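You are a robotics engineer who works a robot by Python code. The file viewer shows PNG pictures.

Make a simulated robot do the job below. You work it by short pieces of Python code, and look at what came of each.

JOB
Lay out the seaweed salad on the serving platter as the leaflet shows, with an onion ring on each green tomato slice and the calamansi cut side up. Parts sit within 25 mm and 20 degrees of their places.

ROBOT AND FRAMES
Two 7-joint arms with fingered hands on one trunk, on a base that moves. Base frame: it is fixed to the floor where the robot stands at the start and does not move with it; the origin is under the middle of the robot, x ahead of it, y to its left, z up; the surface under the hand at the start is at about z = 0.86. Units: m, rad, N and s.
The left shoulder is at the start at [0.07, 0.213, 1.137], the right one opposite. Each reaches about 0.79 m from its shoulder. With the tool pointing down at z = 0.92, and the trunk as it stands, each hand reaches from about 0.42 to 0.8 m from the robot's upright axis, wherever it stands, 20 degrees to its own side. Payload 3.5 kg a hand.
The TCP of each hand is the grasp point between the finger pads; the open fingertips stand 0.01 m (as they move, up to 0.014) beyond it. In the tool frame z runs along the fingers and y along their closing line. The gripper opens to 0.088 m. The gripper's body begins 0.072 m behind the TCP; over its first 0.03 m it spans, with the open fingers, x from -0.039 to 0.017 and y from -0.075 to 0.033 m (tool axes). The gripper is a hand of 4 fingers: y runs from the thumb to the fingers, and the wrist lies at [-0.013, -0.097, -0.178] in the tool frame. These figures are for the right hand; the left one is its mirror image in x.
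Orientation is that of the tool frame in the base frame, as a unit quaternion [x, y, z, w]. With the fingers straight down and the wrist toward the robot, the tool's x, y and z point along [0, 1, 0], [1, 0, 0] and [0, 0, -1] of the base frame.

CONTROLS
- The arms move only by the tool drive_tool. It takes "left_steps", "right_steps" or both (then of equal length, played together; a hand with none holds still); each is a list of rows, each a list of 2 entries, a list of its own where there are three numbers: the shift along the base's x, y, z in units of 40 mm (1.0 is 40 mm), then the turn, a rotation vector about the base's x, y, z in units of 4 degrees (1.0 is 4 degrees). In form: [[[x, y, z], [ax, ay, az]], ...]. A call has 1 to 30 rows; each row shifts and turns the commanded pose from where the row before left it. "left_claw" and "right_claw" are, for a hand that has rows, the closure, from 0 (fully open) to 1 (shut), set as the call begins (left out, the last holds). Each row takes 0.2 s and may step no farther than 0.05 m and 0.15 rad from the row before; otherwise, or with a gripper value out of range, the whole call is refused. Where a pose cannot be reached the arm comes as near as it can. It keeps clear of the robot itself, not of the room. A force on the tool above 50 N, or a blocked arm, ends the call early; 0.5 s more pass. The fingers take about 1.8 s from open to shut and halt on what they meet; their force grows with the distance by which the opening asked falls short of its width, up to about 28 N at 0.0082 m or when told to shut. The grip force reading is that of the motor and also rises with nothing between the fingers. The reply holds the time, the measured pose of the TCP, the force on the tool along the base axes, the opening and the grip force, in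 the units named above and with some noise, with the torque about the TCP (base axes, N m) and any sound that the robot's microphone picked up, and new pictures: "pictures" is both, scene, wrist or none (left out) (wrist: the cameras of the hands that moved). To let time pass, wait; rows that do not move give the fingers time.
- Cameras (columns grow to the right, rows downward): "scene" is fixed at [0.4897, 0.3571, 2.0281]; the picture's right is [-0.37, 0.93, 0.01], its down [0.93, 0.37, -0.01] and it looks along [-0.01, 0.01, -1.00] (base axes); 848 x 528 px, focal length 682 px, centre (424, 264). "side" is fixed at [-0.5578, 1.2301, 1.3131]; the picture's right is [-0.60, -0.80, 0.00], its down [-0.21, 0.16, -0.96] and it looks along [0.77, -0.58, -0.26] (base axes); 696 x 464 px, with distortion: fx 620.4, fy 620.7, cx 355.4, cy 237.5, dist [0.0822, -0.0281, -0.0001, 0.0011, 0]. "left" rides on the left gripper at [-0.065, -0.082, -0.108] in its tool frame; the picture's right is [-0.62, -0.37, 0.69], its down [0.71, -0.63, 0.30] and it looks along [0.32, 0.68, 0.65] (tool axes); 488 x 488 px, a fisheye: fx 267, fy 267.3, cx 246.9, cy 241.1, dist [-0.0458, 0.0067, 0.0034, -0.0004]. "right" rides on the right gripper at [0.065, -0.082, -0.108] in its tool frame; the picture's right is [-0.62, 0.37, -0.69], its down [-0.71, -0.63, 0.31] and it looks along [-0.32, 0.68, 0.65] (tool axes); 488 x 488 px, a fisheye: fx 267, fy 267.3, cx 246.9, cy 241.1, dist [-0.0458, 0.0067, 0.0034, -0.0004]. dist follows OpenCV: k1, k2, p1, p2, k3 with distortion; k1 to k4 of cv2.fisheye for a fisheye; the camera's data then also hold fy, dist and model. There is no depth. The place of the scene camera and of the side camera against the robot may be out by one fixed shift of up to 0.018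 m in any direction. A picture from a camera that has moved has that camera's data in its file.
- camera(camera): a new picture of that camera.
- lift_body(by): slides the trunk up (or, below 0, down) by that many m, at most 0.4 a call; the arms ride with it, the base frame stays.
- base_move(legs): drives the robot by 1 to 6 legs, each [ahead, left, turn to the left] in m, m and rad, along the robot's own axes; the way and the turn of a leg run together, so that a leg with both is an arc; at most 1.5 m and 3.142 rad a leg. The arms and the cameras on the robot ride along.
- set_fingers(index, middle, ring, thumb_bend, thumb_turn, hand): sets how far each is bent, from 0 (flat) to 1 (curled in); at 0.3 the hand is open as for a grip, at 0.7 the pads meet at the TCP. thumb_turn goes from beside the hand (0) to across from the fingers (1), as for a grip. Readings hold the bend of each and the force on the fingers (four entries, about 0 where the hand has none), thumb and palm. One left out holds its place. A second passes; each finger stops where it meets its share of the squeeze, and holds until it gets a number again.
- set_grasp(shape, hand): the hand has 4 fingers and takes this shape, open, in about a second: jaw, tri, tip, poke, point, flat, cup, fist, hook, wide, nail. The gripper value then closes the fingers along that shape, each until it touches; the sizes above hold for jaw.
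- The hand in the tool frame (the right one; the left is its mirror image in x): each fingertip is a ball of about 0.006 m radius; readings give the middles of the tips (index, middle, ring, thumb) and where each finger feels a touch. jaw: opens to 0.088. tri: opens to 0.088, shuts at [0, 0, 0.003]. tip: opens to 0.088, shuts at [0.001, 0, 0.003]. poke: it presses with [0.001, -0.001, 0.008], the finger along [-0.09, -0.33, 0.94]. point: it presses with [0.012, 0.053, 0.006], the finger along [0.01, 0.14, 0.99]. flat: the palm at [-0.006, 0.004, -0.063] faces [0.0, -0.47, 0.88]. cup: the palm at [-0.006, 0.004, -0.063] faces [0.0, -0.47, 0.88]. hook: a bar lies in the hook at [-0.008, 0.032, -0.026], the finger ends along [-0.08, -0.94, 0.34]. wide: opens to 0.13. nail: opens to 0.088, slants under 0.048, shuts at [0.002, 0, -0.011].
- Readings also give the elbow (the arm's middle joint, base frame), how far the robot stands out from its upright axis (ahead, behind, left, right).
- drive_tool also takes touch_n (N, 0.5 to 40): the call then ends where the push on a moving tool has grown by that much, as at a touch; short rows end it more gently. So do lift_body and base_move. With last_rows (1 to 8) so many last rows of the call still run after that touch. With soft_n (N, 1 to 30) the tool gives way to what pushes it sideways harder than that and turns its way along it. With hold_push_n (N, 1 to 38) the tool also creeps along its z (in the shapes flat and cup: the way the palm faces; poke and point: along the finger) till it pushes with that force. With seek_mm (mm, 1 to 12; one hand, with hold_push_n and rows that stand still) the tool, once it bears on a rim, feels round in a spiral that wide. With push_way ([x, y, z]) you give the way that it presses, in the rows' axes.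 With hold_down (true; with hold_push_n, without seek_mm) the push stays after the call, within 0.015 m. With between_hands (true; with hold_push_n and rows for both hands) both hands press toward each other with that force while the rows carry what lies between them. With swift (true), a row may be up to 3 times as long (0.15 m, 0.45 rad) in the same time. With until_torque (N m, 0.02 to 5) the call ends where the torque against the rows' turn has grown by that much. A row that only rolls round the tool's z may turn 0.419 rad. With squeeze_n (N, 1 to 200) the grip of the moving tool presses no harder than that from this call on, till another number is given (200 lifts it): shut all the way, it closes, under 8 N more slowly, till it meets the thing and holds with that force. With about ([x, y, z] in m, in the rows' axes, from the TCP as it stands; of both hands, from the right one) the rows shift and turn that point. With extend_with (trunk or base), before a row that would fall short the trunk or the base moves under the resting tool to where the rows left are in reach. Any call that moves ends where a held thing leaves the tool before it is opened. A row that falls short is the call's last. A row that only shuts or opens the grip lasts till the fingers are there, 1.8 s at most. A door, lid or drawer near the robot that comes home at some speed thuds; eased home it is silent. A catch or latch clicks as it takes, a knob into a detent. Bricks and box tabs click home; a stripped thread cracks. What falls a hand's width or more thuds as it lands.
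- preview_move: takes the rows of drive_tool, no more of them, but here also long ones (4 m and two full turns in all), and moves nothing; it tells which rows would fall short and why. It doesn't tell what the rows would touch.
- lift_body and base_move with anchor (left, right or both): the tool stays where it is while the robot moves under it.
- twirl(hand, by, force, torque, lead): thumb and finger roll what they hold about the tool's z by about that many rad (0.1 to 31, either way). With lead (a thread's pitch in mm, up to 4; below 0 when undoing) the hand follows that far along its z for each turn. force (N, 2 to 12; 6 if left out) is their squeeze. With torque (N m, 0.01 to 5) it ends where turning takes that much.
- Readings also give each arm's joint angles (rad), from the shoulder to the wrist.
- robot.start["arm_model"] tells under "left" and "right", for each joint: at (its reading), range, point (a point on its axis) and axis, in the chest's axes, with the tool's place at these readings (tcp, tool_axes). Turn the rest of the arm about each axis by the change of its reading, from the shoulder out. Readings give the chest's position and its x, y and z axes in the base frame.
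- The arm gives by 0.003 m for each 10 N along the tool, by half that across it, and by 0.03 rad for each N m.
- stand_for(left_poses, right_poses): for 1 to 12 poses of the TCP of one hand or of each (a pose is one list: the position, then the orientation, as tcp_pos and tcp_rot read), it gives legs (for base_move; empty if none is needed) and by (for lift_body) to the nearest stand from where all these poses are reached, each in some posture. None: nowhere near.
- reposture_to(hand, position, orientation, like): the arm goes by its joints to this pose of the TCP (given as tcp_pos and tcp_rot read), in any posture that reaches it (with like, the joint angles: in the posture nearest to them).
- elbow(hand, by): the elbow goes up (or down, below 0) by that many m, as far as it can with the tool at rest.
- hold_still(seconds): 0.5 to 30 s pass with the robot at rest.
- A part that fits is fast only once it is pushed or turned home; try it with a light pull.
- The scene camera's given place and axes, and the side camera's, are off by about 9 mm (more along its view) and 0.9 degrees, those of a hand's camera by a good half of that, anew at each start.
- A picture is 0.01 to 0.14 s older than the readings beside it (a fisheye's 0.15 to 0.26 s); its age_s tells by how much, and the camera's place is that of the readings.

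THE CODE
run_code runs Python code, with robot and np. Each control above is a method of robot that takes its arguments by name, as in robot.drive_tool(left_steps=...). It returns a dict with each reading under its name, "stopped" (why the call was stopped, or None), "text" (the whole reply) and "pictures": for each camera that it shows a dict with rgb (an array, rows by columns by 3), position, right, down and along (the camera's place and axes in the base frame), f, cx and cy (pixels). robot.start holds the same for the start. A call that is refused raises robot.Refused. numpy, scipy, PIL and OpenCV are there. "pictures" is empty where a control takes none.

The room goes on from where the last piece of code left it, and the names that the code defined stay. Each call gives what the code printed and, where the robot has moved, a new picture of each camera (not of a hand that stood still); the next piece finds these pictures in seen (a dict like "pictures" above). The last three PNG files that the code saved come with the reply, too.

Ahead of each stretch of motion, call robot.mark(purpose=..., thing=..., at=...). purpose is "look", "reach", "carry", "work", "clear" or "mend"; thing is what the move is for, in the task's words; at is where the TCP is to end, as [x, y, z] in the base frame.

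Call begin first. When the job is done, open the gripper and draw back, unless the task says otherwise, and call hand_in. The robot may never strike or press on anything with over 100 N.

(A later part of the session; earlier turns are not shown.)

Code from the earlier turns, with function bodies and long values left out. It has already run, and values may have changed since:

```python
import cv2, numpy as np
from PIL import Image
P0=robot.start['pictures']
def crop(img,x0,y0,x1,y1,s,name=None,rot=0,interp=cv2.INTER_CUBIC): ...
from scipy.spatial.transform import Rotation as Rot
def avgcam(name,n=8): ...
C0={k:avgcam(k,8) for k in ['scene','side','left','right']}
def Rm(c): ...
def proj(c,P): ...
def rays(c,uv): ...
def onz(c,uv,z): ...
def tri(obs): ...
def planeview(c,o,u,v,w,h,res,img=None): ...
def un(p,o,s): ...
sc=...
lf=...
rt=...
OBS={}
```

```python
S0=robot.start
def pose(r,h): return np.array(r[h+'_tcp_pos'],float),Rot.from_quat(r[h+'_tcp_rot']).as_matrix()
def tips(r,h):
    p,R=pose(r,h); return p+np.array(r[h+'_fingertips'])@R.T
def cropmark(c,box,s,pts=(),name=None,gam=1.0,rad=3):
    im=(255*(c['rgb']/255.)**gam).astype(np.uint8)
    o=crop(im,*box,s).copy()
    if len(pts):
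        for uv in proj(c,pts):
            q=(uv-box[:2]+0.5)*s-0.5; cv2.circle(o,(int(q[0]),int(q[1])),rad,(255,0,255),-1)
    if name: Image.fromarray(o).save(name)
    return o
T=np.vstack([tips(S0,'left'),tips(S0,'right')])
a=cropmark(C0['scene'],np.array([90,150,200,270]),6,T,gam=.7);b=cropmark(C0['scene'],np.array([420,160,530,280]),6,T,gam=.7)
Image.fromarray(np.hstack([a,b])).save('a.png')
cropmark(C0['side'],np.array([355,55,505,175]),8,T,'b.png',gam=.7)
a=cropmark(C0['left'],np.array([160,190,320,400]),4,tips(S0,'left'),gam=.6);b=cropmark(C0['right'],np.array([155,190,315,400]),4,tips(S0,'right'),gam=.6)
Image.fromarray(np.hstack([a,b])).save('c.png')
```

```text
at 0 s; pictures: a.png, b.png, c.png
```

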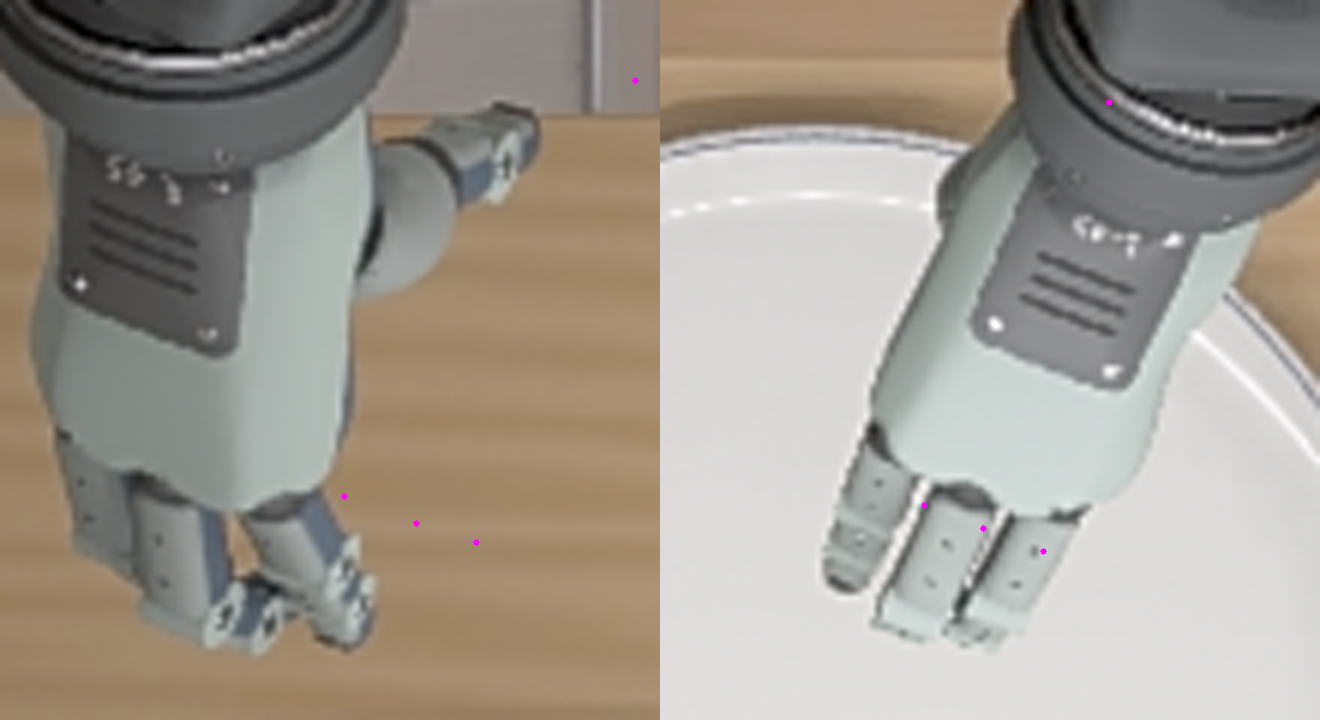

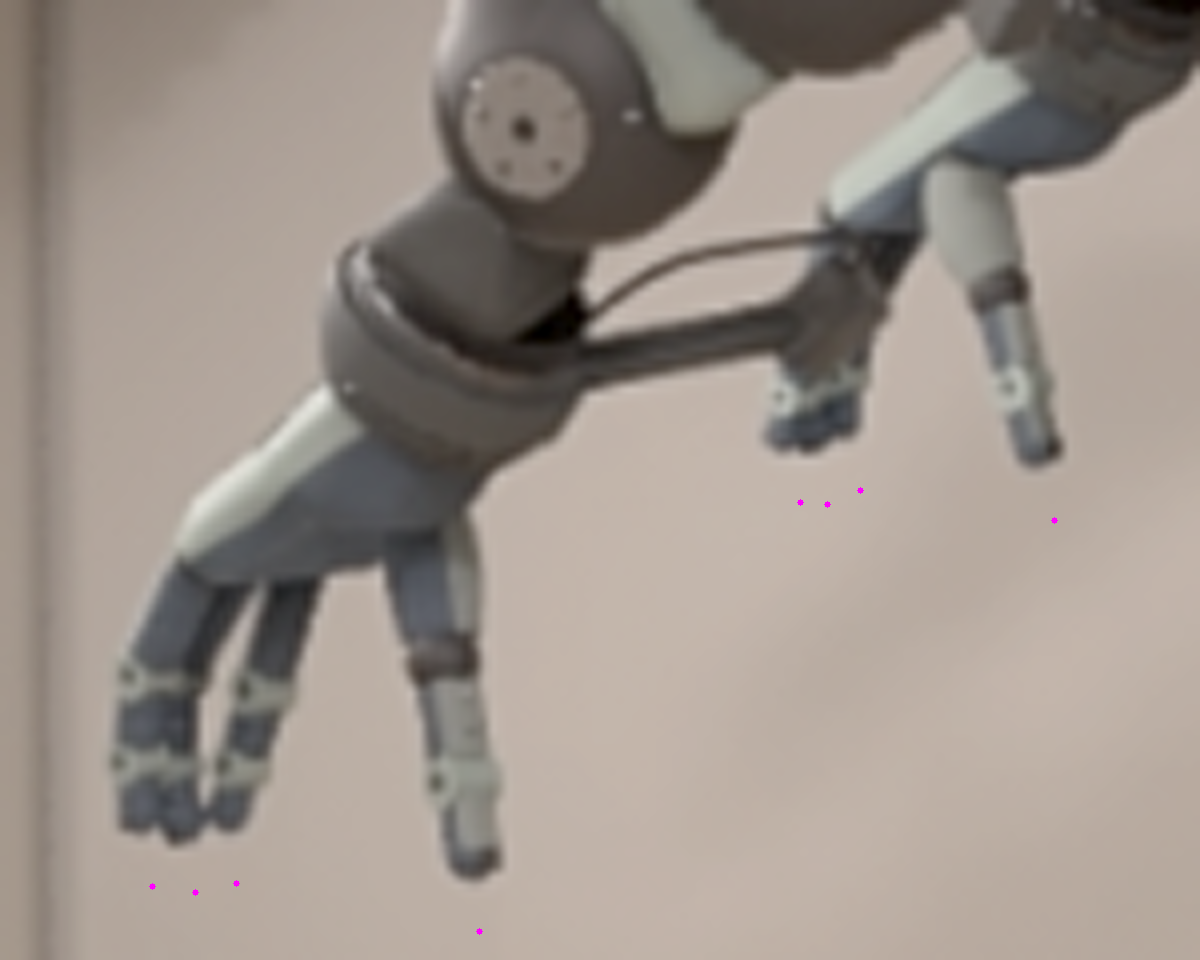

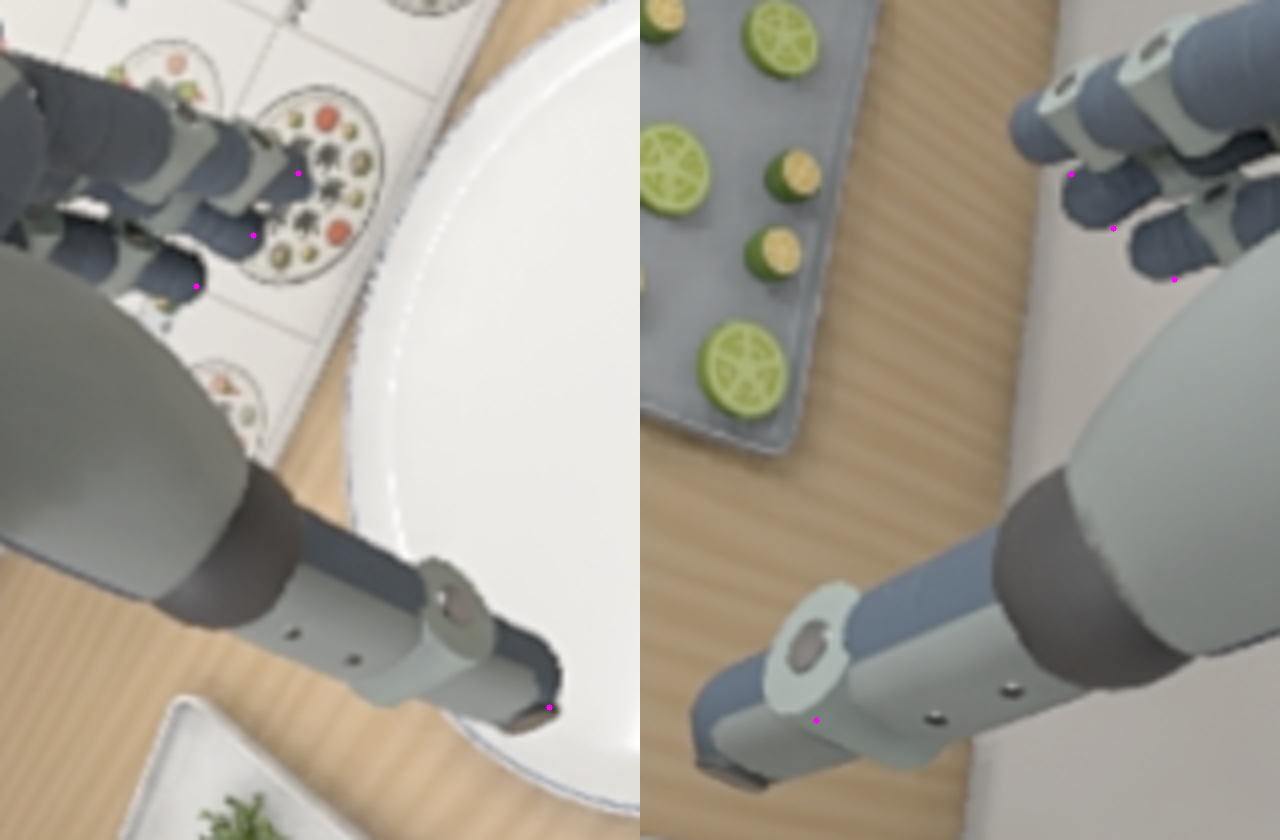

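```python
from scipy.optimize import least_squares
def add(k,cam,uv): OBS.setdefault(k,{})[cam]=np.array(uv,float)
def unr(p,box,s):
    W=(box[2]-box[0])*s;H=(box[3]-box[1])*s
    return un((W-1-p[0],H-1-p[1]),box[:2],s)
for k,p in dict(Lb=(1177,210),Lrb=(1170,300),Lrl=(1060,163),Lrr=(1299,160),Lgt=(1182,115),Lgl=(1055,257),Lgr=(1291,252),Fb=(421,201),Frb=(363,310),Frr=(620,191)).items(): add(k,'scene',unr(p,(335,393,500,440),9))
for k,p in dict(Cbl=(193,533),Cbr=(1204,515)).items(): add(k,'scene',unr(p,(295,385,625,528),4))
for k,p in dict(Lb=(583,684),Lrb=(637,712),Lrl=(533,716),Lrr=(580,624),Lgt=(528,654),Lgl=(588,743),Lgr=(630,653),Frr=(458,898),Frb=(472,1040),Cbr=(752,580),Ctr=(113,271)).items(): add(k,'left',un(p,(150,40),5))
for k,p in dict(Lb=(318,228),Lrb=(289,285),Lrl=(294,177),Lrr=(373,224),Lgt=(349,172),Lgl=(264,232),Lgr=(344,279),Fb=(94,76),Frr=(152,109),Frb=(44,133),Cbr=(415,412)).items(): add(k,'right',un(p,(0,60),5))
for k,p in dict(Lb=(262,293),Lrb=(289,356),Lrl=(214,276),Lrr=(279,255),Lgt=(233,234),Lgl=(243,333),Lgr=(309,312),Fb=(35,368),Frr=(93,339),Frb=(50,453),Cbr=(424,355),G1=(1134,224),G2=(897,234),G3=(720,187),R1=(818,279),R2=(586,310),O1=(957,317),O2=(770,324),O3=(630,269),K1=(938,332),K2=(1032,238),K3=(1001,187),K4=(905,178),K5=(708,213)).items(): add(k,'side',un(p,(280,185),7))
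for k,p in dict(Cbl=(373,822),Ctr=(653,70)).items(): add(k,'side',un(p,(160,120),5))
for k,p in dict(S1=(247,340),S2=(277,645),S3=(600,450),S4=(620,757),S5=(907,290),S6=(940,608),T1=(62,202),T5=(1015,63),T6=(1118,805),T2=(168,948)).items(): add(k,'scene',un(p,(585,220),6))
for k,p in dict(S1=(1030,212),S2=(797,170),S3=(726,310),S4=(500,255),S5=(640,468),S6=(365,405),T1=(1229,180),T2=(652,95),T5=(765,575),T6=(70,436)).items(): add(k,'side',un(p,(115,275),6))
for k,p in dict(S1=(248,426),S2=(220,400),S3=(216.5,443.5),S4=(196.5,416.5),S6=(191.5,451)).items(): add(k,'left',p)
tl,tr=tips(S0,'left'),tips(S0,'right')
FIX=[]
for i,p in enumerate([(278,170),(230,228),(172,272),(508,676)]): FIX.append(('left',tl[i],un(p,(160,190),4),2.0))
for i,p in enumerate([(405,130),(457,195),(525,246),(105,728)]): FIX.append(('right',tr[i],un(p,(155,190),4),2.0))
for i,p in enumerate([(232,809),(181,818),(140,810),(473,855)]): FIX.append(('side',tl[i],un(p,(355,55),8),0.9))
for i,p in enumerate([(784,430),(810,432),(843,418),(1036,443)]): FIX.append(('side',tr[i],un(p,(355,55),8),0.9))
FIX+= [('scene',tr[3],un((512,132),(90,150),6),1.5),('scene',tr[0],un((350,618),(90,150),6),2.0),('scene',tl[0],un((188,565),(420,160),6),2.0)]
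DC={k:np.zeros(6) for k in C0}
def adj(c,d):
    c2=dict(c); R=Rm(c); U,_,Vt=np.linalg.svd(R); R=U@Vt
    c2['position']=c['position']+R.T@d[:3]; R2=Rot.from_rotvec(d[3:6]).as_matrix()@R
    c2['right'],c2['down'],c2['along']=R2; return c2
cams=['scene','side','left','right']; names=list(OBS)
X0=np.array([tri([(C0[c],uv) for c,uv in OBS[k].items()])[0] for k in names])
groups=[['G1','G2','G3','R1','R2','R3'],['O1','O2','O3'],['K%d'%i for i in range(1,7)],['T1','T2','T5','T6'],['Cbl','Cbr'],['S%d'%i for i in range(1,7)]]
def res(x):
    d=x[:24].reshape(4,6);X=x[24:].reshape(-1,3);cc={c:adj(C0[c],d[i]) for i,c in enumerate(cams)};r=[]
    for i,c in enumerate(cams):
        idx=[j for j,k in enumerate(names) if c in OBS[k]]
        sg=np.array([1.5 if names[j][0] in 'ST' else 0.7 if names[j][0]=='C' else 0.4 for j in idx])
        r.append(((proj(cc[c],X[idx])-np.array([OBS[names[j]][c] for j in idx]))/sg[:,None]).ravel())
        s=np.array([.014,.014,.02,.012,.012,.012]) if i<2 else np.array([.005,.005,.007,.008,.008,.008])
        r.append(d[i]/s)
    for c,P,uv,s in FIX: r.append((proj(cc[c],P)[0]-uv)/s)
    for g in groups:
        z=X[[names.index(k) for k in g],2]; r.append((z-z.mean())/(0.002 if g[0]=='S1' else 0.0005))
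    return np.concatenate(r)
sol=least_squares(res,np.r_[np.zeros(24),X0.ravel()],loss='soft_l1',x_scale=0.01)
print(np.sqrt(np.mean(sol.fun**2)))
for i,c in enumerate(cams): DC[c]=sol.x[6*i:6*i+6]; print(c,(DC[c][:3]*1000).round(1),np.degrees(DC[c][3:]).round(2))
X=dict(zip(names,sol.x[24:].reshape(-1,3)))
CA={c:adj(C0[c],DC[c]) for c in cams}
for k in names: print(k,X[k].round(4),{c:tuple((proj(CA[c],X[k])[0]-uv).round(1).tolist()) for c,uv in OBS[k].items()})
for c,P,uv,s in FIX: print(c,(proj(CA[c],P)[0]-uv).round(1))
```

```text
0.4106895905839238
scene [ 8.9 -9.1 23. ] [-0.29 -0.55 -0.18]
side [-1.3  9.5 -6.9] [ 0.44 -0.09 -0.61]
left [ 2.8  1.3 -9.6] [-0.19 -0.5   0.27]
right [ 4.2  6.3 14.9] [ 0.02 -0.18  0.07]
G1 [ 0.6797 -0.0207  0.8714] {'scene': (-0.0, -0.0), 'left': (0.1, -0.0), 'right': (-0.0, 0.0), 'side': (-0.1, -0.1)}
G2 [0.7263 0.068  0.8715] {'scene': (-0.0, -0.1), 'left': (-0.0, -0.1), 'right': (-0.0, -0.2), 'side': (0.0, 0.2)}
G3 [0.8368 0.0713 0.8715] {'scene': (-0.0, -0.1), 'left': (-0.2, -0.1), 'right': (0.0, 0.0), 'side': (-0.1, 0.2)}
R1 [0.6906 0.1419 0.8716] {'scene': (-0.1, -0.0), 'left': (-0.1, -0.0), 'right': (-0.0, -0.0), 'side': (0.0, 0.2)}
R2 [0.7104 0.2428 0.8716] {'scene': (-0.3, -0.1), 'left': (-0.3, 0.2), 'right': (-0.0, -0.0), 'side': (0.1, 0.4)}
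R3 [0.8036 0.259  0.8714] {'scene': (0.1, -0.0), 'left': (-0.1, -0.3), 'right': (-0.1, 0.1)}
O1 [0.6189 0.1347 0.8701] {'scene': (-0.1, -0.2), 'left': (-0.0, 0.1), 'right': (0.0, -0.1), 'side': (-0.2, 0.1)}
O2 [0.6554 0.1969 0.8701] {'scene': (-0.1, -0.2), 'left': (-0.2, -0.0), 'right': (0.1, -0.1), 'side': (0.0, 0.2)}
O3 [0.7554 0.1851 0.87  ] {'scene': (-0.0, -0.2), 'left': (-0.1, -0.1), 'right': (0.1, -0.3), 'side': (0.1, 0.2)}
K1 [0.581  0.1793 0.8801] {'scene': (0.2, 0.0), 'left': (0.0, -0.1), 'right': (0.1, 0.2), 'side': (-0.2, 0.0)}
K2 [0.6625 0.0533 0.8802] {'scene': (0.0, 0.0), 'left': (0.1, 0.1), 'right': (0.1, 0.0), 'side': (0.0, 0.0)}
K3 [0.7361 0.0011 0.88  ] {'scene': (0.1, 0.0), 'left': (0.1, -0.1), 'right': (-0.0, -0.0), 'side': (-0.0, -0.1)}
K4 [0.7775 0.0178 0.88  ] {'scene': (0.2, 0.2), 'left': (0.1, -0.2), 'right': (-0.1, 0.3), 'side': (0.0, -0.4)}
K5 [0.7817 0.1236 0.8801] {'scene': (-0.1, 0.1), 'left': (-0.1, 0.1), 'right': (-0.1, 0.4), 'side': (-0.1, -0.3)}
K6 [0.8854 0.1011 0.8801] {'scene': (0.0, 0.0), 'left': (0.1, 0.1), 'right': (0.1, 0.0)}
Lb [0.7162 0.3881 0.9026] {'scene': (0.1, 0.1), 'left': (0.1, -0.1), 'right': (0.0, -0.1), 'side': (0.1, 0.0)}
Lrb [0.7054 0.3836 0.8803] {'scene': (0.0, 0.1), 'left': (0.1, 0.2), 'right': (0.1, -0.2), 'side': (0.3, 0.0)}
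Lrl [0.7141 0.4101 0.9129] {'scene': (0.1, 0.0), 'left': (0.1, -0.1), 'right': (0.0, -0.1), 'side': (0.0, 0.1)}
Lrr [0.7302 0.3709 0.9123] {'scene': (0.1, 0.1), 'left': (0.1, 0.2), 'right': (0.1, 0.1), 'side': (0.0, -0.3)}
Lgt [0.7275 0.3927 0.9239] {'scene': (-0.0, 0.1), 'left': (0.3, 0.2), 'right': (0.0, -0.1), 'side': (0.0, -0.2)}
Lgl [0.7024 0.4053 0.8926] {'scene': (-0.0, -0.1), 'left': (-0.2, 0.1), 'right': (0.1, -0.1), 'side': (0.3, 0.3)}
Lgr [0.719  0.3663 0.8917] {'scene': (0.1, 0.1), 'left': (0.5, -0.1), 'right': (-0.0, -0.0), 'side': (-0.1, -0.2)}
Fb [0.6677 0.5138 0.9082] {'scene': (-0.0, 0.1), 'right': (-0.2, 0.4), 'side': (-0.2, -0.3)}
Frb [0.6496 0.5198 0.8829] {'scene': (-0.0, 0.0), 'left': (0.1, -0.0), 'right': (-0.1, 0.1), 'side': (-0.1, -0.1)}
Frr [0.682  0.4813 0.9086] {'scene': (0.0, 0.0), 'left': (0.0, -0.1), 'right': (-0.1, -0.1), 'side': (0.0, 0.1)}
Cbl [0.5639 0.6996 0.8626] {'scene': (0.1, -0.0), 'side': (0.0, -0.4)}
Cbr [0.726  0.3089 0.8628] {'scene': (0.4, 0.7), 'left': (0.5, -0.3), 'right': (-0.2, 0.5), 'side': (0.0, 0.1)}
Ctr [0.8613 0.3686 1.1233] {'left': (-0.1, -0.1), 'side': (0.0, 0.2)}
S1 [0.3506 0.7014 0.8718] {'scene': (-0.8, 0.2), 'side': (0.5, 0.4), 'left': (-1.5, 0.8)}
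S2 [0.4261 0.7409 0.8721] {'scene': (-0.3, 0.1), 'side': (0.1, 0.3), 'left': (-0.3, 0.2)}
S3 [0.3427 0.8062 0.8719] {'scene': (-0.1, 0.5), 'side': (0.7, 0.4), 'left': (-0.8, 0.5)}
S4 [0.4203 0.8411 0.8721] {'scene': (-0.8, 0.2), 'side': (0.1, 0.6), 'left': (-1.4, 0.9)}
S5 [0.2681 0.8699 0.8721] {'scene': (-0.2, -0.2), 'side': (-0.3, -0.0)}
S6 [0.3478 0.9107 0.872 ] {'scene': (-0.4, -0.1), 'side': (0.1, 0.4), 'left': (-1.4, 0.1)}
T1 [0.3335 0.6404 0.8724] {'scene': (0.1, 0.3), 'side': (0.4, 0.3)}
T5 [0.1963 0.8733 0.8724] {'scene': (-0.9, -1.3), 'side': (-1.6, -0.1)}
T6 [0.3805 0.9777 0.8724] {'scene': (-0.1, -0.1), 'side': (-0.1, -0.1)}
T2 [0.5159 0.7446 0.8724] {'scene': (0.5, 0.6), 'side': (1.0, -0.1)}
left [-0.4  0.4]
left [1.  0.4]
left [1.9 1.5]
left [-0.7 -1. ]
right [0.3 0.3]
right [-1. -1.]
right [-1.2  0.3]
right [0.5 0.1]
side [-0.7 -0. ]
side [ 0.5 -0. ]
side [0.3 0.3]
side [-0.6 -0.4]
side [ 0.1 -0.2]
side [ 0.2 -0.3]
side [ 0.1 -0.3]
side [ 0.2 -0.1]
scene [-0.8  0.2]
scene [-1.2 -1.3]
scene [ 0.3 -0.1]
at 0 s; pictures: none, as the robot has not moved
```

```python
Lp=np.array([X[k] for k in names if k[0] in 'LFC']); c0=Lp.mean(0); n=np.linalg.svd(Lp-c0)[2][2]; n*=np.sign(n[2])
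print('n',n,((Lp-c0)@n*1000).round(1))
u=np.cross([0,0,1],n);u/=np.linalg.norm(u); 
if u@(X['Cbr']-X['Cbl'])<0:u=-u
v=np.cross(u,n); v*=-np.sign(v[2]); print('u',u,'v',v, 'heading of table normal',np.degrees(np.arctan2(u[0],-u[1])))
o=X['Lb']-((X['Lb']-c0)@n)*n
vs=[planeview(CA[c],o-0.045*u-0.045*v,u,v,0.09,0.09,0.00015) for c in ['left','right','scene','side']]
Image.fromarray(np.vstack([np.hstack(vs[:2]),np.hstack(vs[2:])])).save('a.png')
LV=vs
# plan view
pv=planeview(CA['scene'],[1.0,1.05,0.872],[0,-1,0],[-1,0,0],1.2,0.9,0.001).copy()
for x in np.arange(0.2,1.0,0.1):
    cv2.line(pv,(0,int((1.0-x)*1000+.5)),(1200,int((1.0-x)*1000+.5)),(0,255,255),1);cv2.putText(pv,'%.1f'%x,(2,int((1.0-x)*1000)-3),0,.5,(0,255,255))
for y in np.arange(-0.1,1.05,0.1):
    cv2.line(pv,(int((1.05-y)*1000+.5),0),(int((1.05-y)*1000+.5),900),(0,255,255),1);cv2.putText(pv,'%.1f'%y,(int((1.05-y)*1000)+2,14),0,.5,(0,255,255))
Image.fromarray(pv).save('b.png')
vs=[planeview(CA[c],X['Cbl']-0.01*u-0.32*v,u,v,0.45,0.33,0.0006) for c in ['left','right','scene','side']]
Image.fromarray(np.vstack([np.hstack(vs[:2]),np.hstack(vs[2:])])).save('c.png')
```

```text
n [-0.80265908 -0.33227622  0.49530891] [ 0.5 -0.4 -0.  -0.3  0.4  0.9  0.   0.4  0.4 -0.1 -0.6 -0.9 -0.3]
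u [ 0.38249079 -0.92395931  0.        ] v [-0.45764528 -0.18945109 -0.86871692] heading of table normal 22.488053207913467
at 0 s; pictures: a.png, b.png, c.png
```

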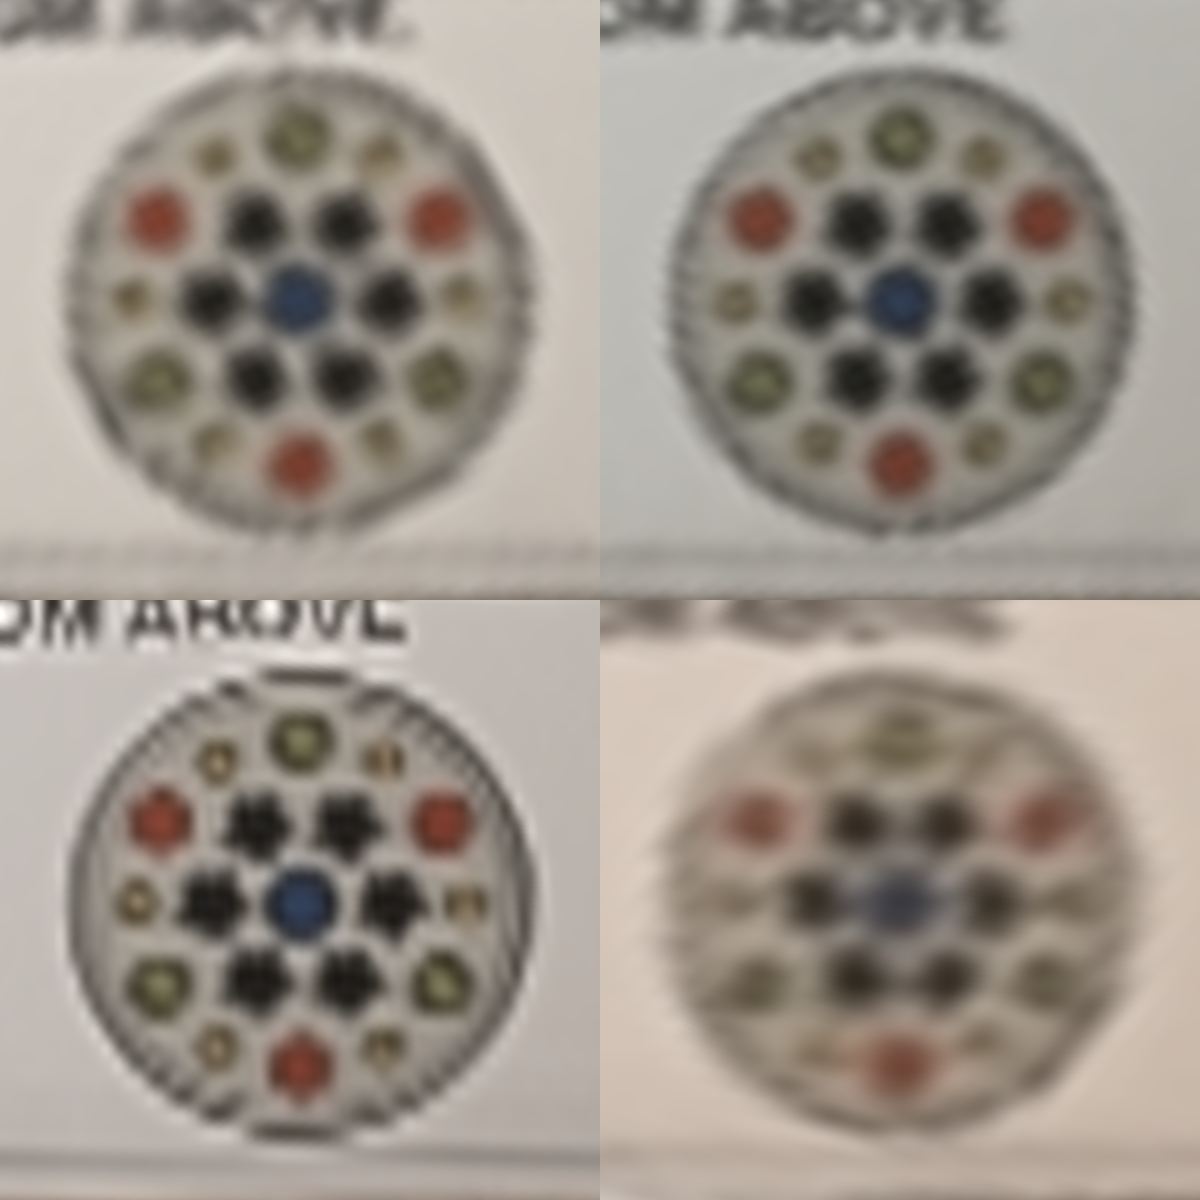

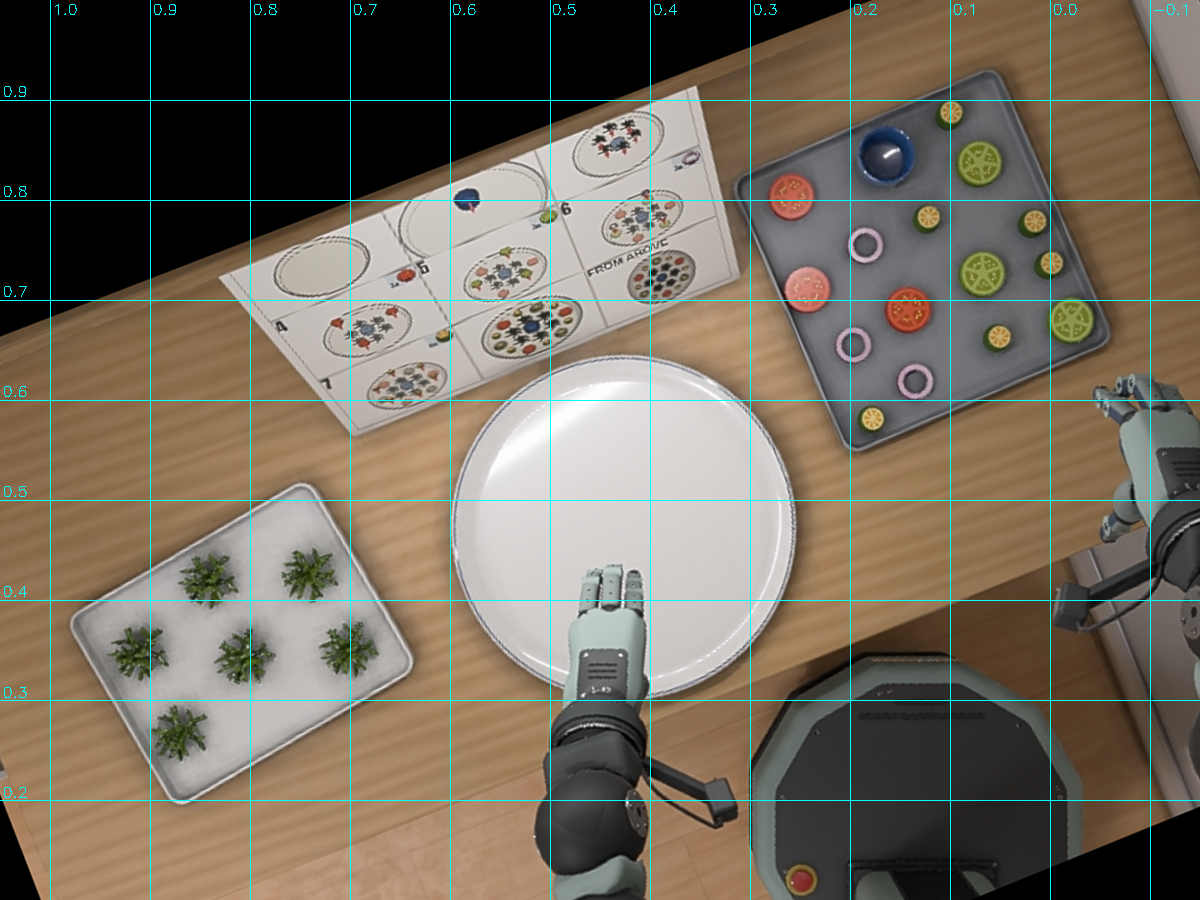

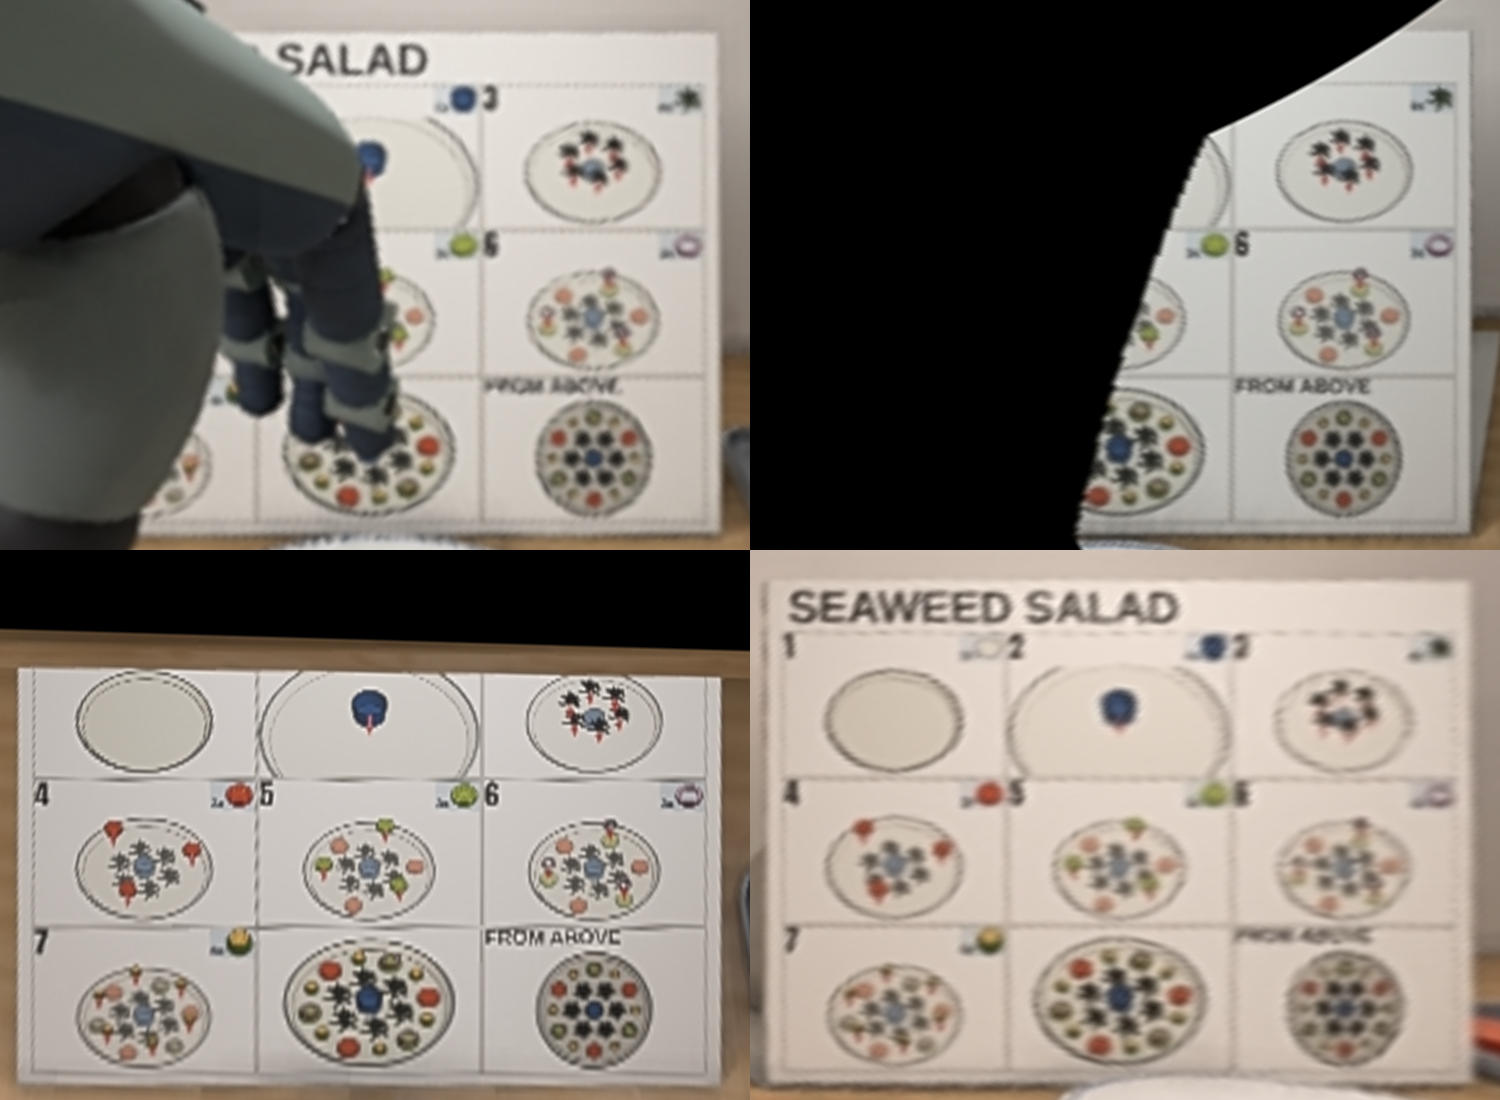

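```python
from scipy.ndimage import map_coordinates
def samp(c,P,img=None):
    uv=proj(c,P); im=c['f32'] if img is None else img
    return np.stack([map_coordinates(im[...,k],[uv[:,1],uv[:,0]],order=3,mode='nearest') for k in range(3)],1)
def circ(cen,r,n=90):
    a=np.linspace(0,2*np.pi,n,endpoint=False); return np.asarray(cen)+r*np.stack([np.cos(a),np.sin(a),0*a],1)
# platter: blue line
pts={}
for cn in ['scene','left','right']:
    c=CA[cn];L=[]
    for a in np.linspace(0,2*np.pi,120,endpoint=False):
        rr=np.linspace(0.155,0.182,55);P=np.array([0.473,0.426,0.88])+rr[:,None]*np.array([np.cos(a),np.sin(a),0])
        uv=proj(c,P)
        if uv.min()<3 or uv[:,0].max()>c['rgb'].shape[1]-3 or uv[:,1].max()>c['rgb'].shape[0]-3: continue
        s=samp(c,P); g=s[:,0]; 
        if s[:6].min()<140: continue
        b=(s[:,2]-s[:,0]); i=np.argmax(b)
        if b[i]>b[:6].mean()+4: L.append(uv[i])
    pts[cn]=np.array(L);print(cn,len(L))
def rc(x): return np.concatenate([np.linalg.norm(onz(CA[cn],uv,x[2])[:,:2]-x[:2],axis=1)-x[3] for cn,uv in pts.items() if len(uv)])*1000
s=least_squares(rc,[0.473,0.426,0.88,0.168],loss='soft_l1');print('rim line',s.x,np.std(s.fun)); RIM=s.x
ims=[]
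for cn in ['scene','left']:
    im=planeview(CA[cn],[RIM[0]+.19,RIM[1]+.19,0.868],[0,-1,0],[-1,0,0],.38,.38,0.0005).copy()
    im=np.clip((im.astype(float)-120)*2,0,255).astype(np.uint8)
    for r in (0.14,0.15): 
        for a in np.linspace(0,6.28,40): cv2.circle(im,(int(380+r*2000*np.cos(a)),int(380+r*2000*np.sin(a))),1,(255,0,0),-1)
    ims.append(im)
Image.fromarray(np.hstack(ims)).save('a.png')
ims=[]
for cn in ['scene','right']:
    im=planeview(CA[cn],[.94,.33,0.8715],[0,-1,0],[-1,0,0],.40,.40,0.0005).copy()
    for k in sc:
        r={'G':.0225,'R':.0225,'O':.018,'K':.011}[k[0]]
        Q=onz(CA[cn],proj(CA[cn],circ(X[k],r,16)),0.8715)
        for q in Q: cv2.circle(im,(int((.33-q[1])*2000+.5),int((.94-q[0])*2000+.5)),1,(255,0,255),-1)
    ims.append(im)
Image.fromarray(np.hstack(ims)).save('b.png')
cupobs={'scene':un((499,854),(115,265),5),'left':un((781,248),(150,40),5),'right':un((836,505),(0,60),5),'side':un((538,170),(280,185),7)}
pc,e=tri([(CA[c],uv) for c,uv in cupobs.items()]);print('cup',pc,e)
ims=[]
for cn in cams:
    uv=proj(CA[cn],pc-[0,0,.012])[0].astype(int); box=np.array([uv[0]-25,uv[1]-25,uv[0]+25,uv[1]+25])
    ims.append(cropmark(CA[cn],box,8,np.vstack([circ(pc,.027,20),circ([pc[0],pc[1],0.863],.025,20)]),rad=1,gam=.7))
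Image.fromarray(np.hstack(ims)).save('c.png')
```

```text
scene 107
left 85
right 32
rim line [0.47271744 0.42645179 0.87822978 0.16798039] 1.51461019368778
cup [0.8380153  0.16720443 0.89245359] [array([-0.4,  0. ]), array([-0.2, -0.3]), array([-0.3, -0.6]), array([0.3, 0.4])]
at 0 s; pictures: a.png, b.png, c.png
```

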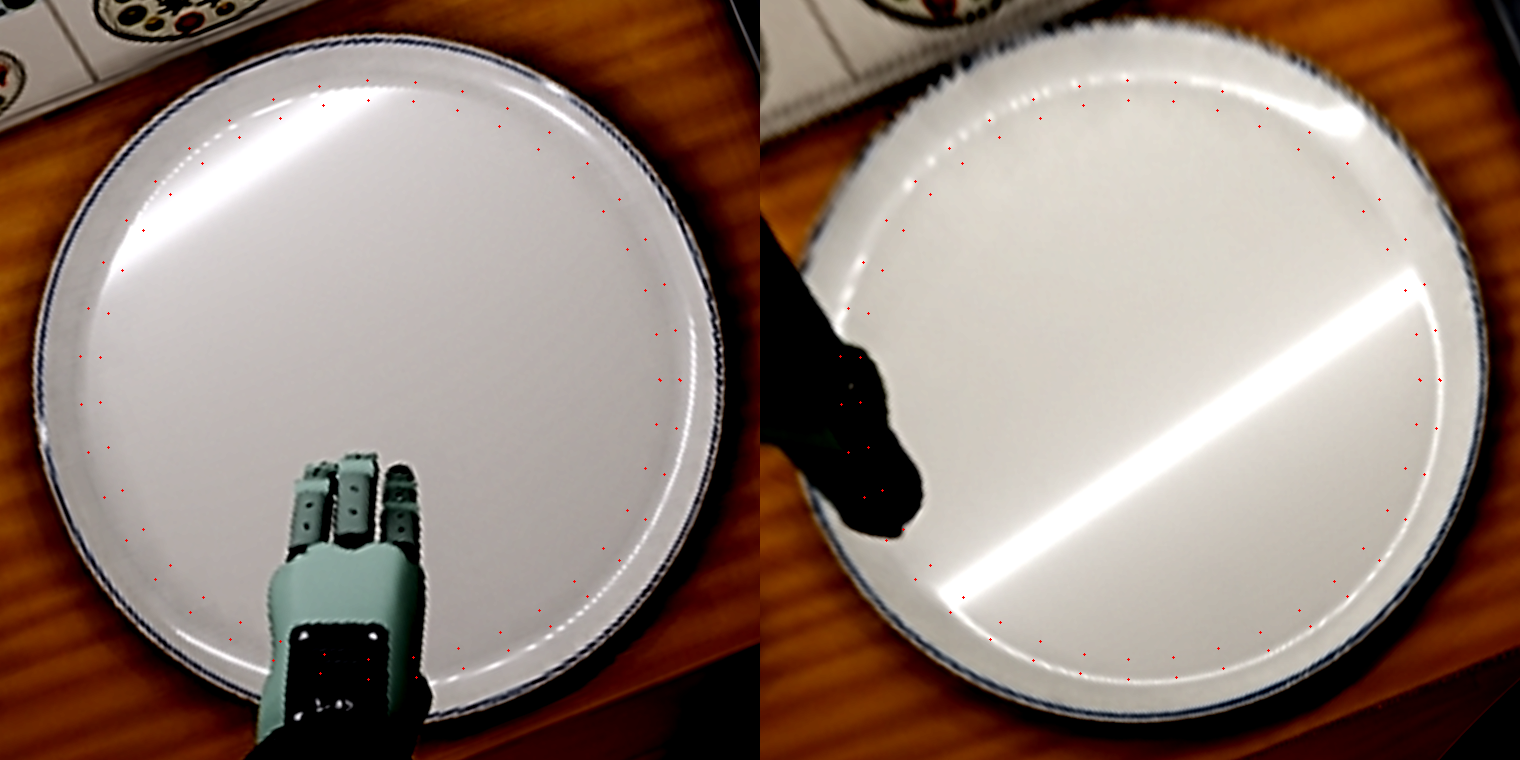

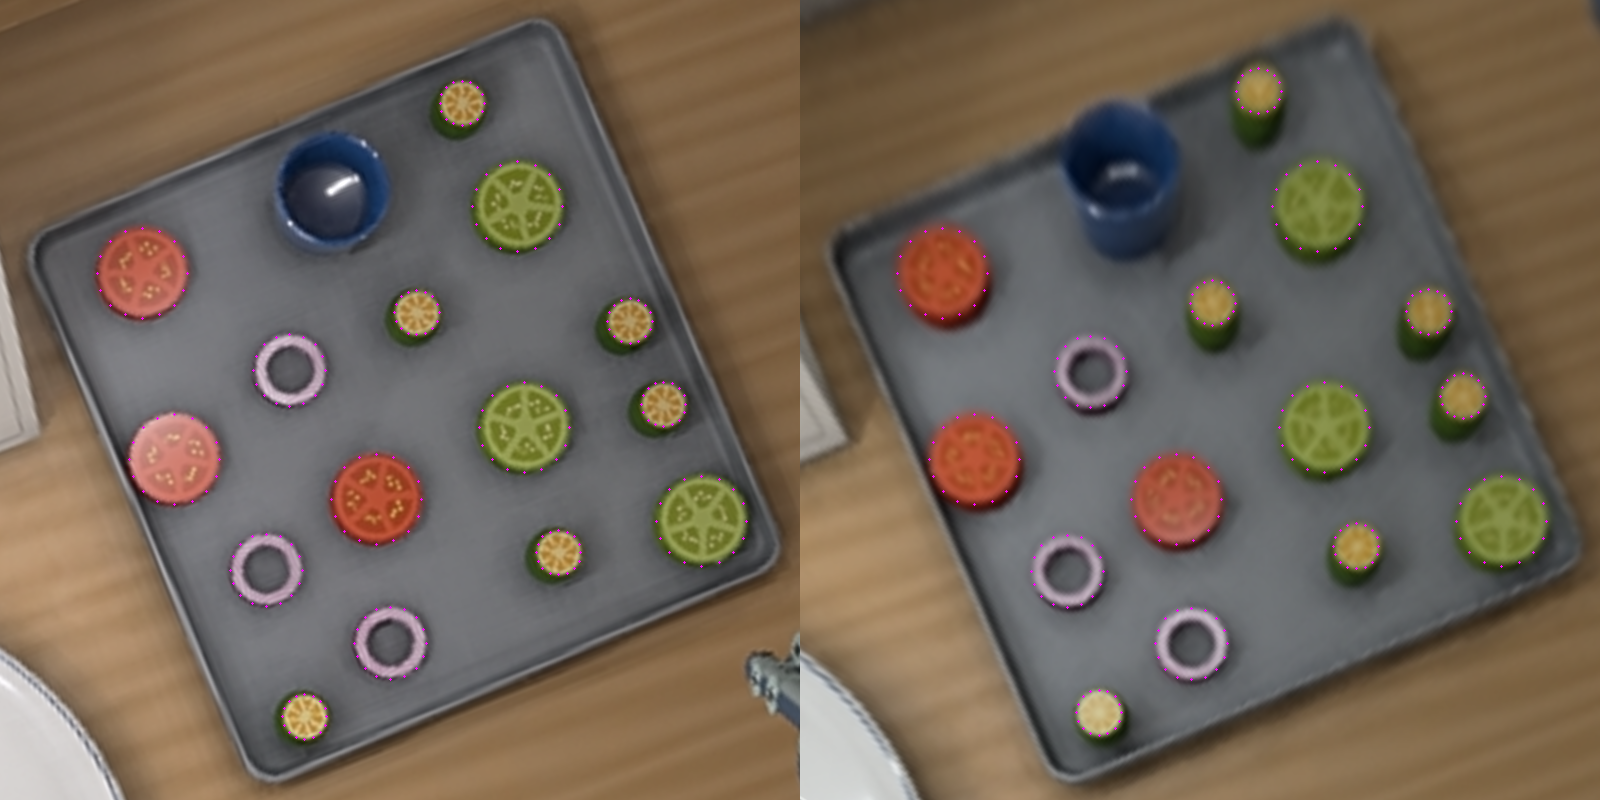

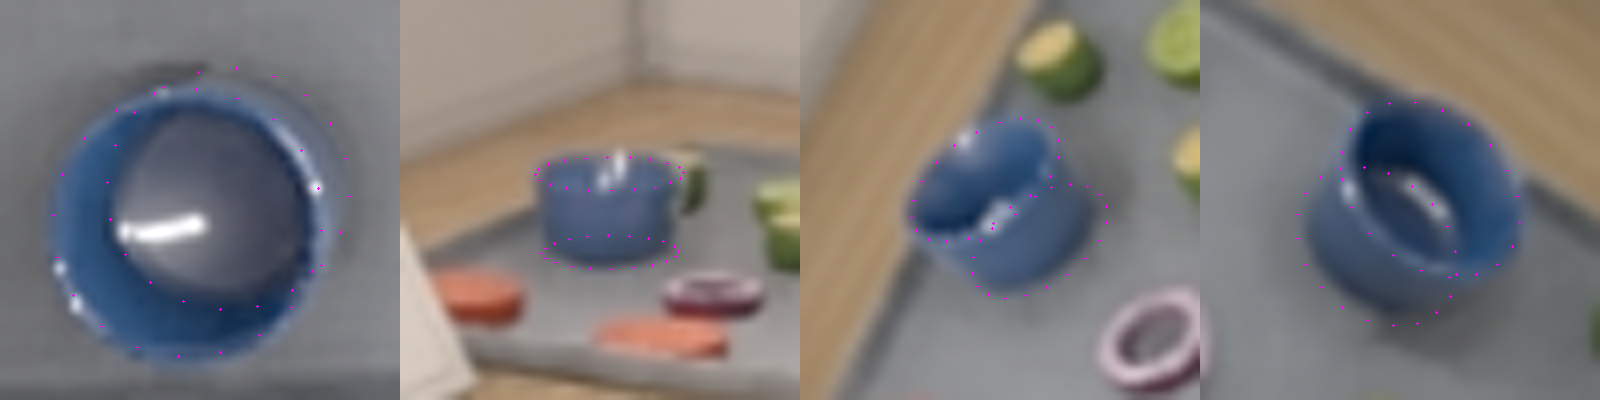

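```python
AM=robot.start['arm_model']
TH=np.radians(22.2); EA=np.array([np.cos(TH),np.sin(TH),0]); EL=np.array([-np.sin(TH),np.cos(TH),0])
def al(p): return np.array([np.dot(p[:2],EA[:2]),np.dot(p[:2],EL[:2])])
def xy(a,l,z=0): return a*EA+l*EL+np.array([0,0,z])
PC=np.array([0.4727,0.4265,0.866]); X['CUP']=pc
def slot(r,deg): # deg from the far direction, counter-clockwise
    t=TH+np.radians(deg); return PC+r*np.array([np.cos(t),np.sin(t),0])
def Rdown(psi):
    c,s=np.cos(psi),np.sin(psi); return np.array([[-s,c,0],[c,s,0],[0,0,-1.]])
def rodr(a,t):
    K=np.array([[0,-a[2],a[1]],[a[2],0,-a[0]],[-a[1],a[0],0]]); return np.eye(3)+np.sin(t)*K+(1-np.cos(t))*K@K
for h in AM:
    m=AM[h]; m['P']=np.array(m['point']);m['A']=np.array(m['axis']);m['A']/=np.linalg.norm(m['A'],axis=1)[:,None];m['lo'],m['hi']=np.array(m['range']).T;m['q0']=np.array(m['at'])
def fk(h,q):
    m=AM[h];R=np.eye(3);t=np.zeros(3);Ps=[];As=[]
    for i in range(7):
        Ps.append(R@m['P'][i]+t);As.append(R@m['A'][i])
        Ri=rodr(m['A'][i],q[i]-m['q0'][i]); t=t+R@(m['P'][i]-Ri@m['P'][i]); R=R@Ri
    return R@np.array(m['tcp'])+t,R@np.array(m['tool_axes']).T,np.array(Ps),np.array(As)
def ik(h,p,R,q,it=60):
    m=AM[h];q=q.copy();mid=(m['lo']+m['hi'])/2;half=(m['hi']-m['lo'])/2
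    for k in range(it):
        pp,RR,Ps,As=fk(h,q);M=R@RR.T
        e=np.r_[p-pp,0.3*Rot.from_matrix(M).as_rotvec()]
        J=np.vstack([np.cross(As,pp-Ps).T,0.3*As.T]);Ji=J.T@np.linalg.inv(J@J.T+1e-4*np.eye(6))
        g=-((q-mid)/half)**5*0.25*(k<it-8)
        dq=Ji@e+(np.eye(7)-Ji@J)@g; dq*=min(1,0.3/np.abs(dq).max()); q=np.clip(q+dq,m['lo'],m['hi'])
    return q,np.linalg.norm(e),np.min(np.minimum(q-m['lo'],m['hi']-q))
def tochest(st,p,R):
    a,l,hd,z=st;Rc=Rot.from_rotvec([0,0,hd]).as_matrix();return Rc.T@(p-xy(a,l,z)),Rc.T@R
print('plate',al(PC),'leaflet',al(X['Cbl']),al(X['Cbr']),al(X['Ctr']))
print('edge',[al(onz(CA['scene'],uv,0.86)[0]).round(3) for uv in [(45,169),(300,169),(600,169.5),(830,170)]])
for k in list(sc)+['CUP']+['S%d'%i for i in range(1,7)]: print(k,al(X[k]).round(3),end='; ')
print()
import time
def table(st,tg):
    for h,n,p in tg:
        row=''
        for d in range(-75,106,15):
            pp,RR=tochest(st,np.r_[p[:2],0.875],Rdown(TH+np.radians(d)));q,e,mg=ik(h,pp,RR,AM[h]['q0'],40)
            row+=' %4s'%('%.2f'%mg if e<0.002 else '-')
        print(h[0],'%-6s'%n,row)
tg=[('right',k,X[k]) for k in ['K6','G1','K1','R3']]+[('right','p%d'%d,slot(.12,d)) for d in (0,60,90,120,180,270)]+[('left',k,X[k]) for k in ['S1','S5','S6']]+[('left','s%d'%d,slot(.064,d)) for d in (30,150,270)]
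print('        ',' '.join('%4d'%d for d in range(-75,106,15)))
t0=time.time();table((0.07,0.14,TH,1.136),tg);print(time.time()-t0)
```

```text
plate [0.59880812 0.21627846] leaflet [0.78642722 0.43463205] [0.78895017 0.01169469] [0.93675794 0.01580092]
edge [array([ 0.401, -0.447]), array([ 0.404, -0.025]), array([0.408, 0.481]), array([0.412, 0.876])]
G1 [ 0.621 -0.276]; G2 [ 0.698 -0.211]; G3 [ 0.802 -0.25 ]; R1 [ 0.693 -0.13 ]; R2 [ 0.749 -0.044]; R3 [ 0.842 -0.064]; O1 [ 0.624 -0.109]; O2 [ 0.681 -0.065]; O3 [ 0.769 -0.114]; K1 [ 0.606 -0.054]; K2 [ 0.634 -0.201]; K3 [ 0.682 -0.277]; K4 [ 0.727 -0.277]; K5 [ 0.77  -0.181]; K6 [ 0.858 -0.241]; CUP [ 0.839 -0.162]; S1 [0.59  0.517]; S2 [0.674 0.525]; S3 [0.622 0.617]; S4 [0.707 0.62 ]; S5 [0.577 0.704]; S6 [0.666 0.712]; 
          -75  -60  -45  -30  -15    0   15   30   45   60   75   90  105
r K6         -    -    -    -    -    -    -    -    -    -    -    -    -
r G1      0.56 0.58 0.62 0.70 0.80 0.86 0.87 0.89 0.93 1.00 0.78 0.43    -
r K1      0.26 0.36 0.47 0.54 0.62 0.60 0.62 0.68 0.77 0.88 0.95 0.94 0.83
r R3         -    -    -    -    -    -    -    -    -    -    -    -    -
r p0         -    -    -    -    -    - 0.12 0.20 0.21 0.17    -    -    -
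r p60        -    -    -    -    -    -    -    - 0.01 0.00    -    -    -
r p90        -    -    -    -    -    -    - 0.06 0.12 0.14 0.11 0.02    -
r p120       -    -    -    -    -    - 0.03 0.15 0.24 0.28 0.28 0.24 0.16
r p180       -    -    -    -    - 0.09 0.24 0.40 0.52 0.56 0.62 0.60 0.54
r p270       -    - 0.11 0.23 0.37 0.52 0.66 0.72 0.77 0.81 0.78 0.71 0.61
l S1      0.64 0.65 0.66 0.68 0.69 0.59 0.54 0.52 0.50 0.48 0.44 0.39 0.35
l S5         -    - 0.48 0.69 0.69 0.73 0.83 0.81 0.72 0.66 0.62 0.60 0.61
l S6         -    -    -    -    - 0.49 0.72 0.87 0.80 0.74 0.71 0.45    -
l s30     0.51 0.49 0.49 0.50 0.51 0.49 0.44 0.34 0.23 0.10    -    -    -
l s150    0.56 0.57 0.48 0.41 0.38 0.39 0.44 0.37 0.27 0.19 0.12 0.06    -
l s270    0.44 0.48 0.50 0.51 0.48 0.40 0.28 0.16 0.03    -    -    -    -
5.324953317642212
at 0 s; pictures: none, as the robot has not moved
```

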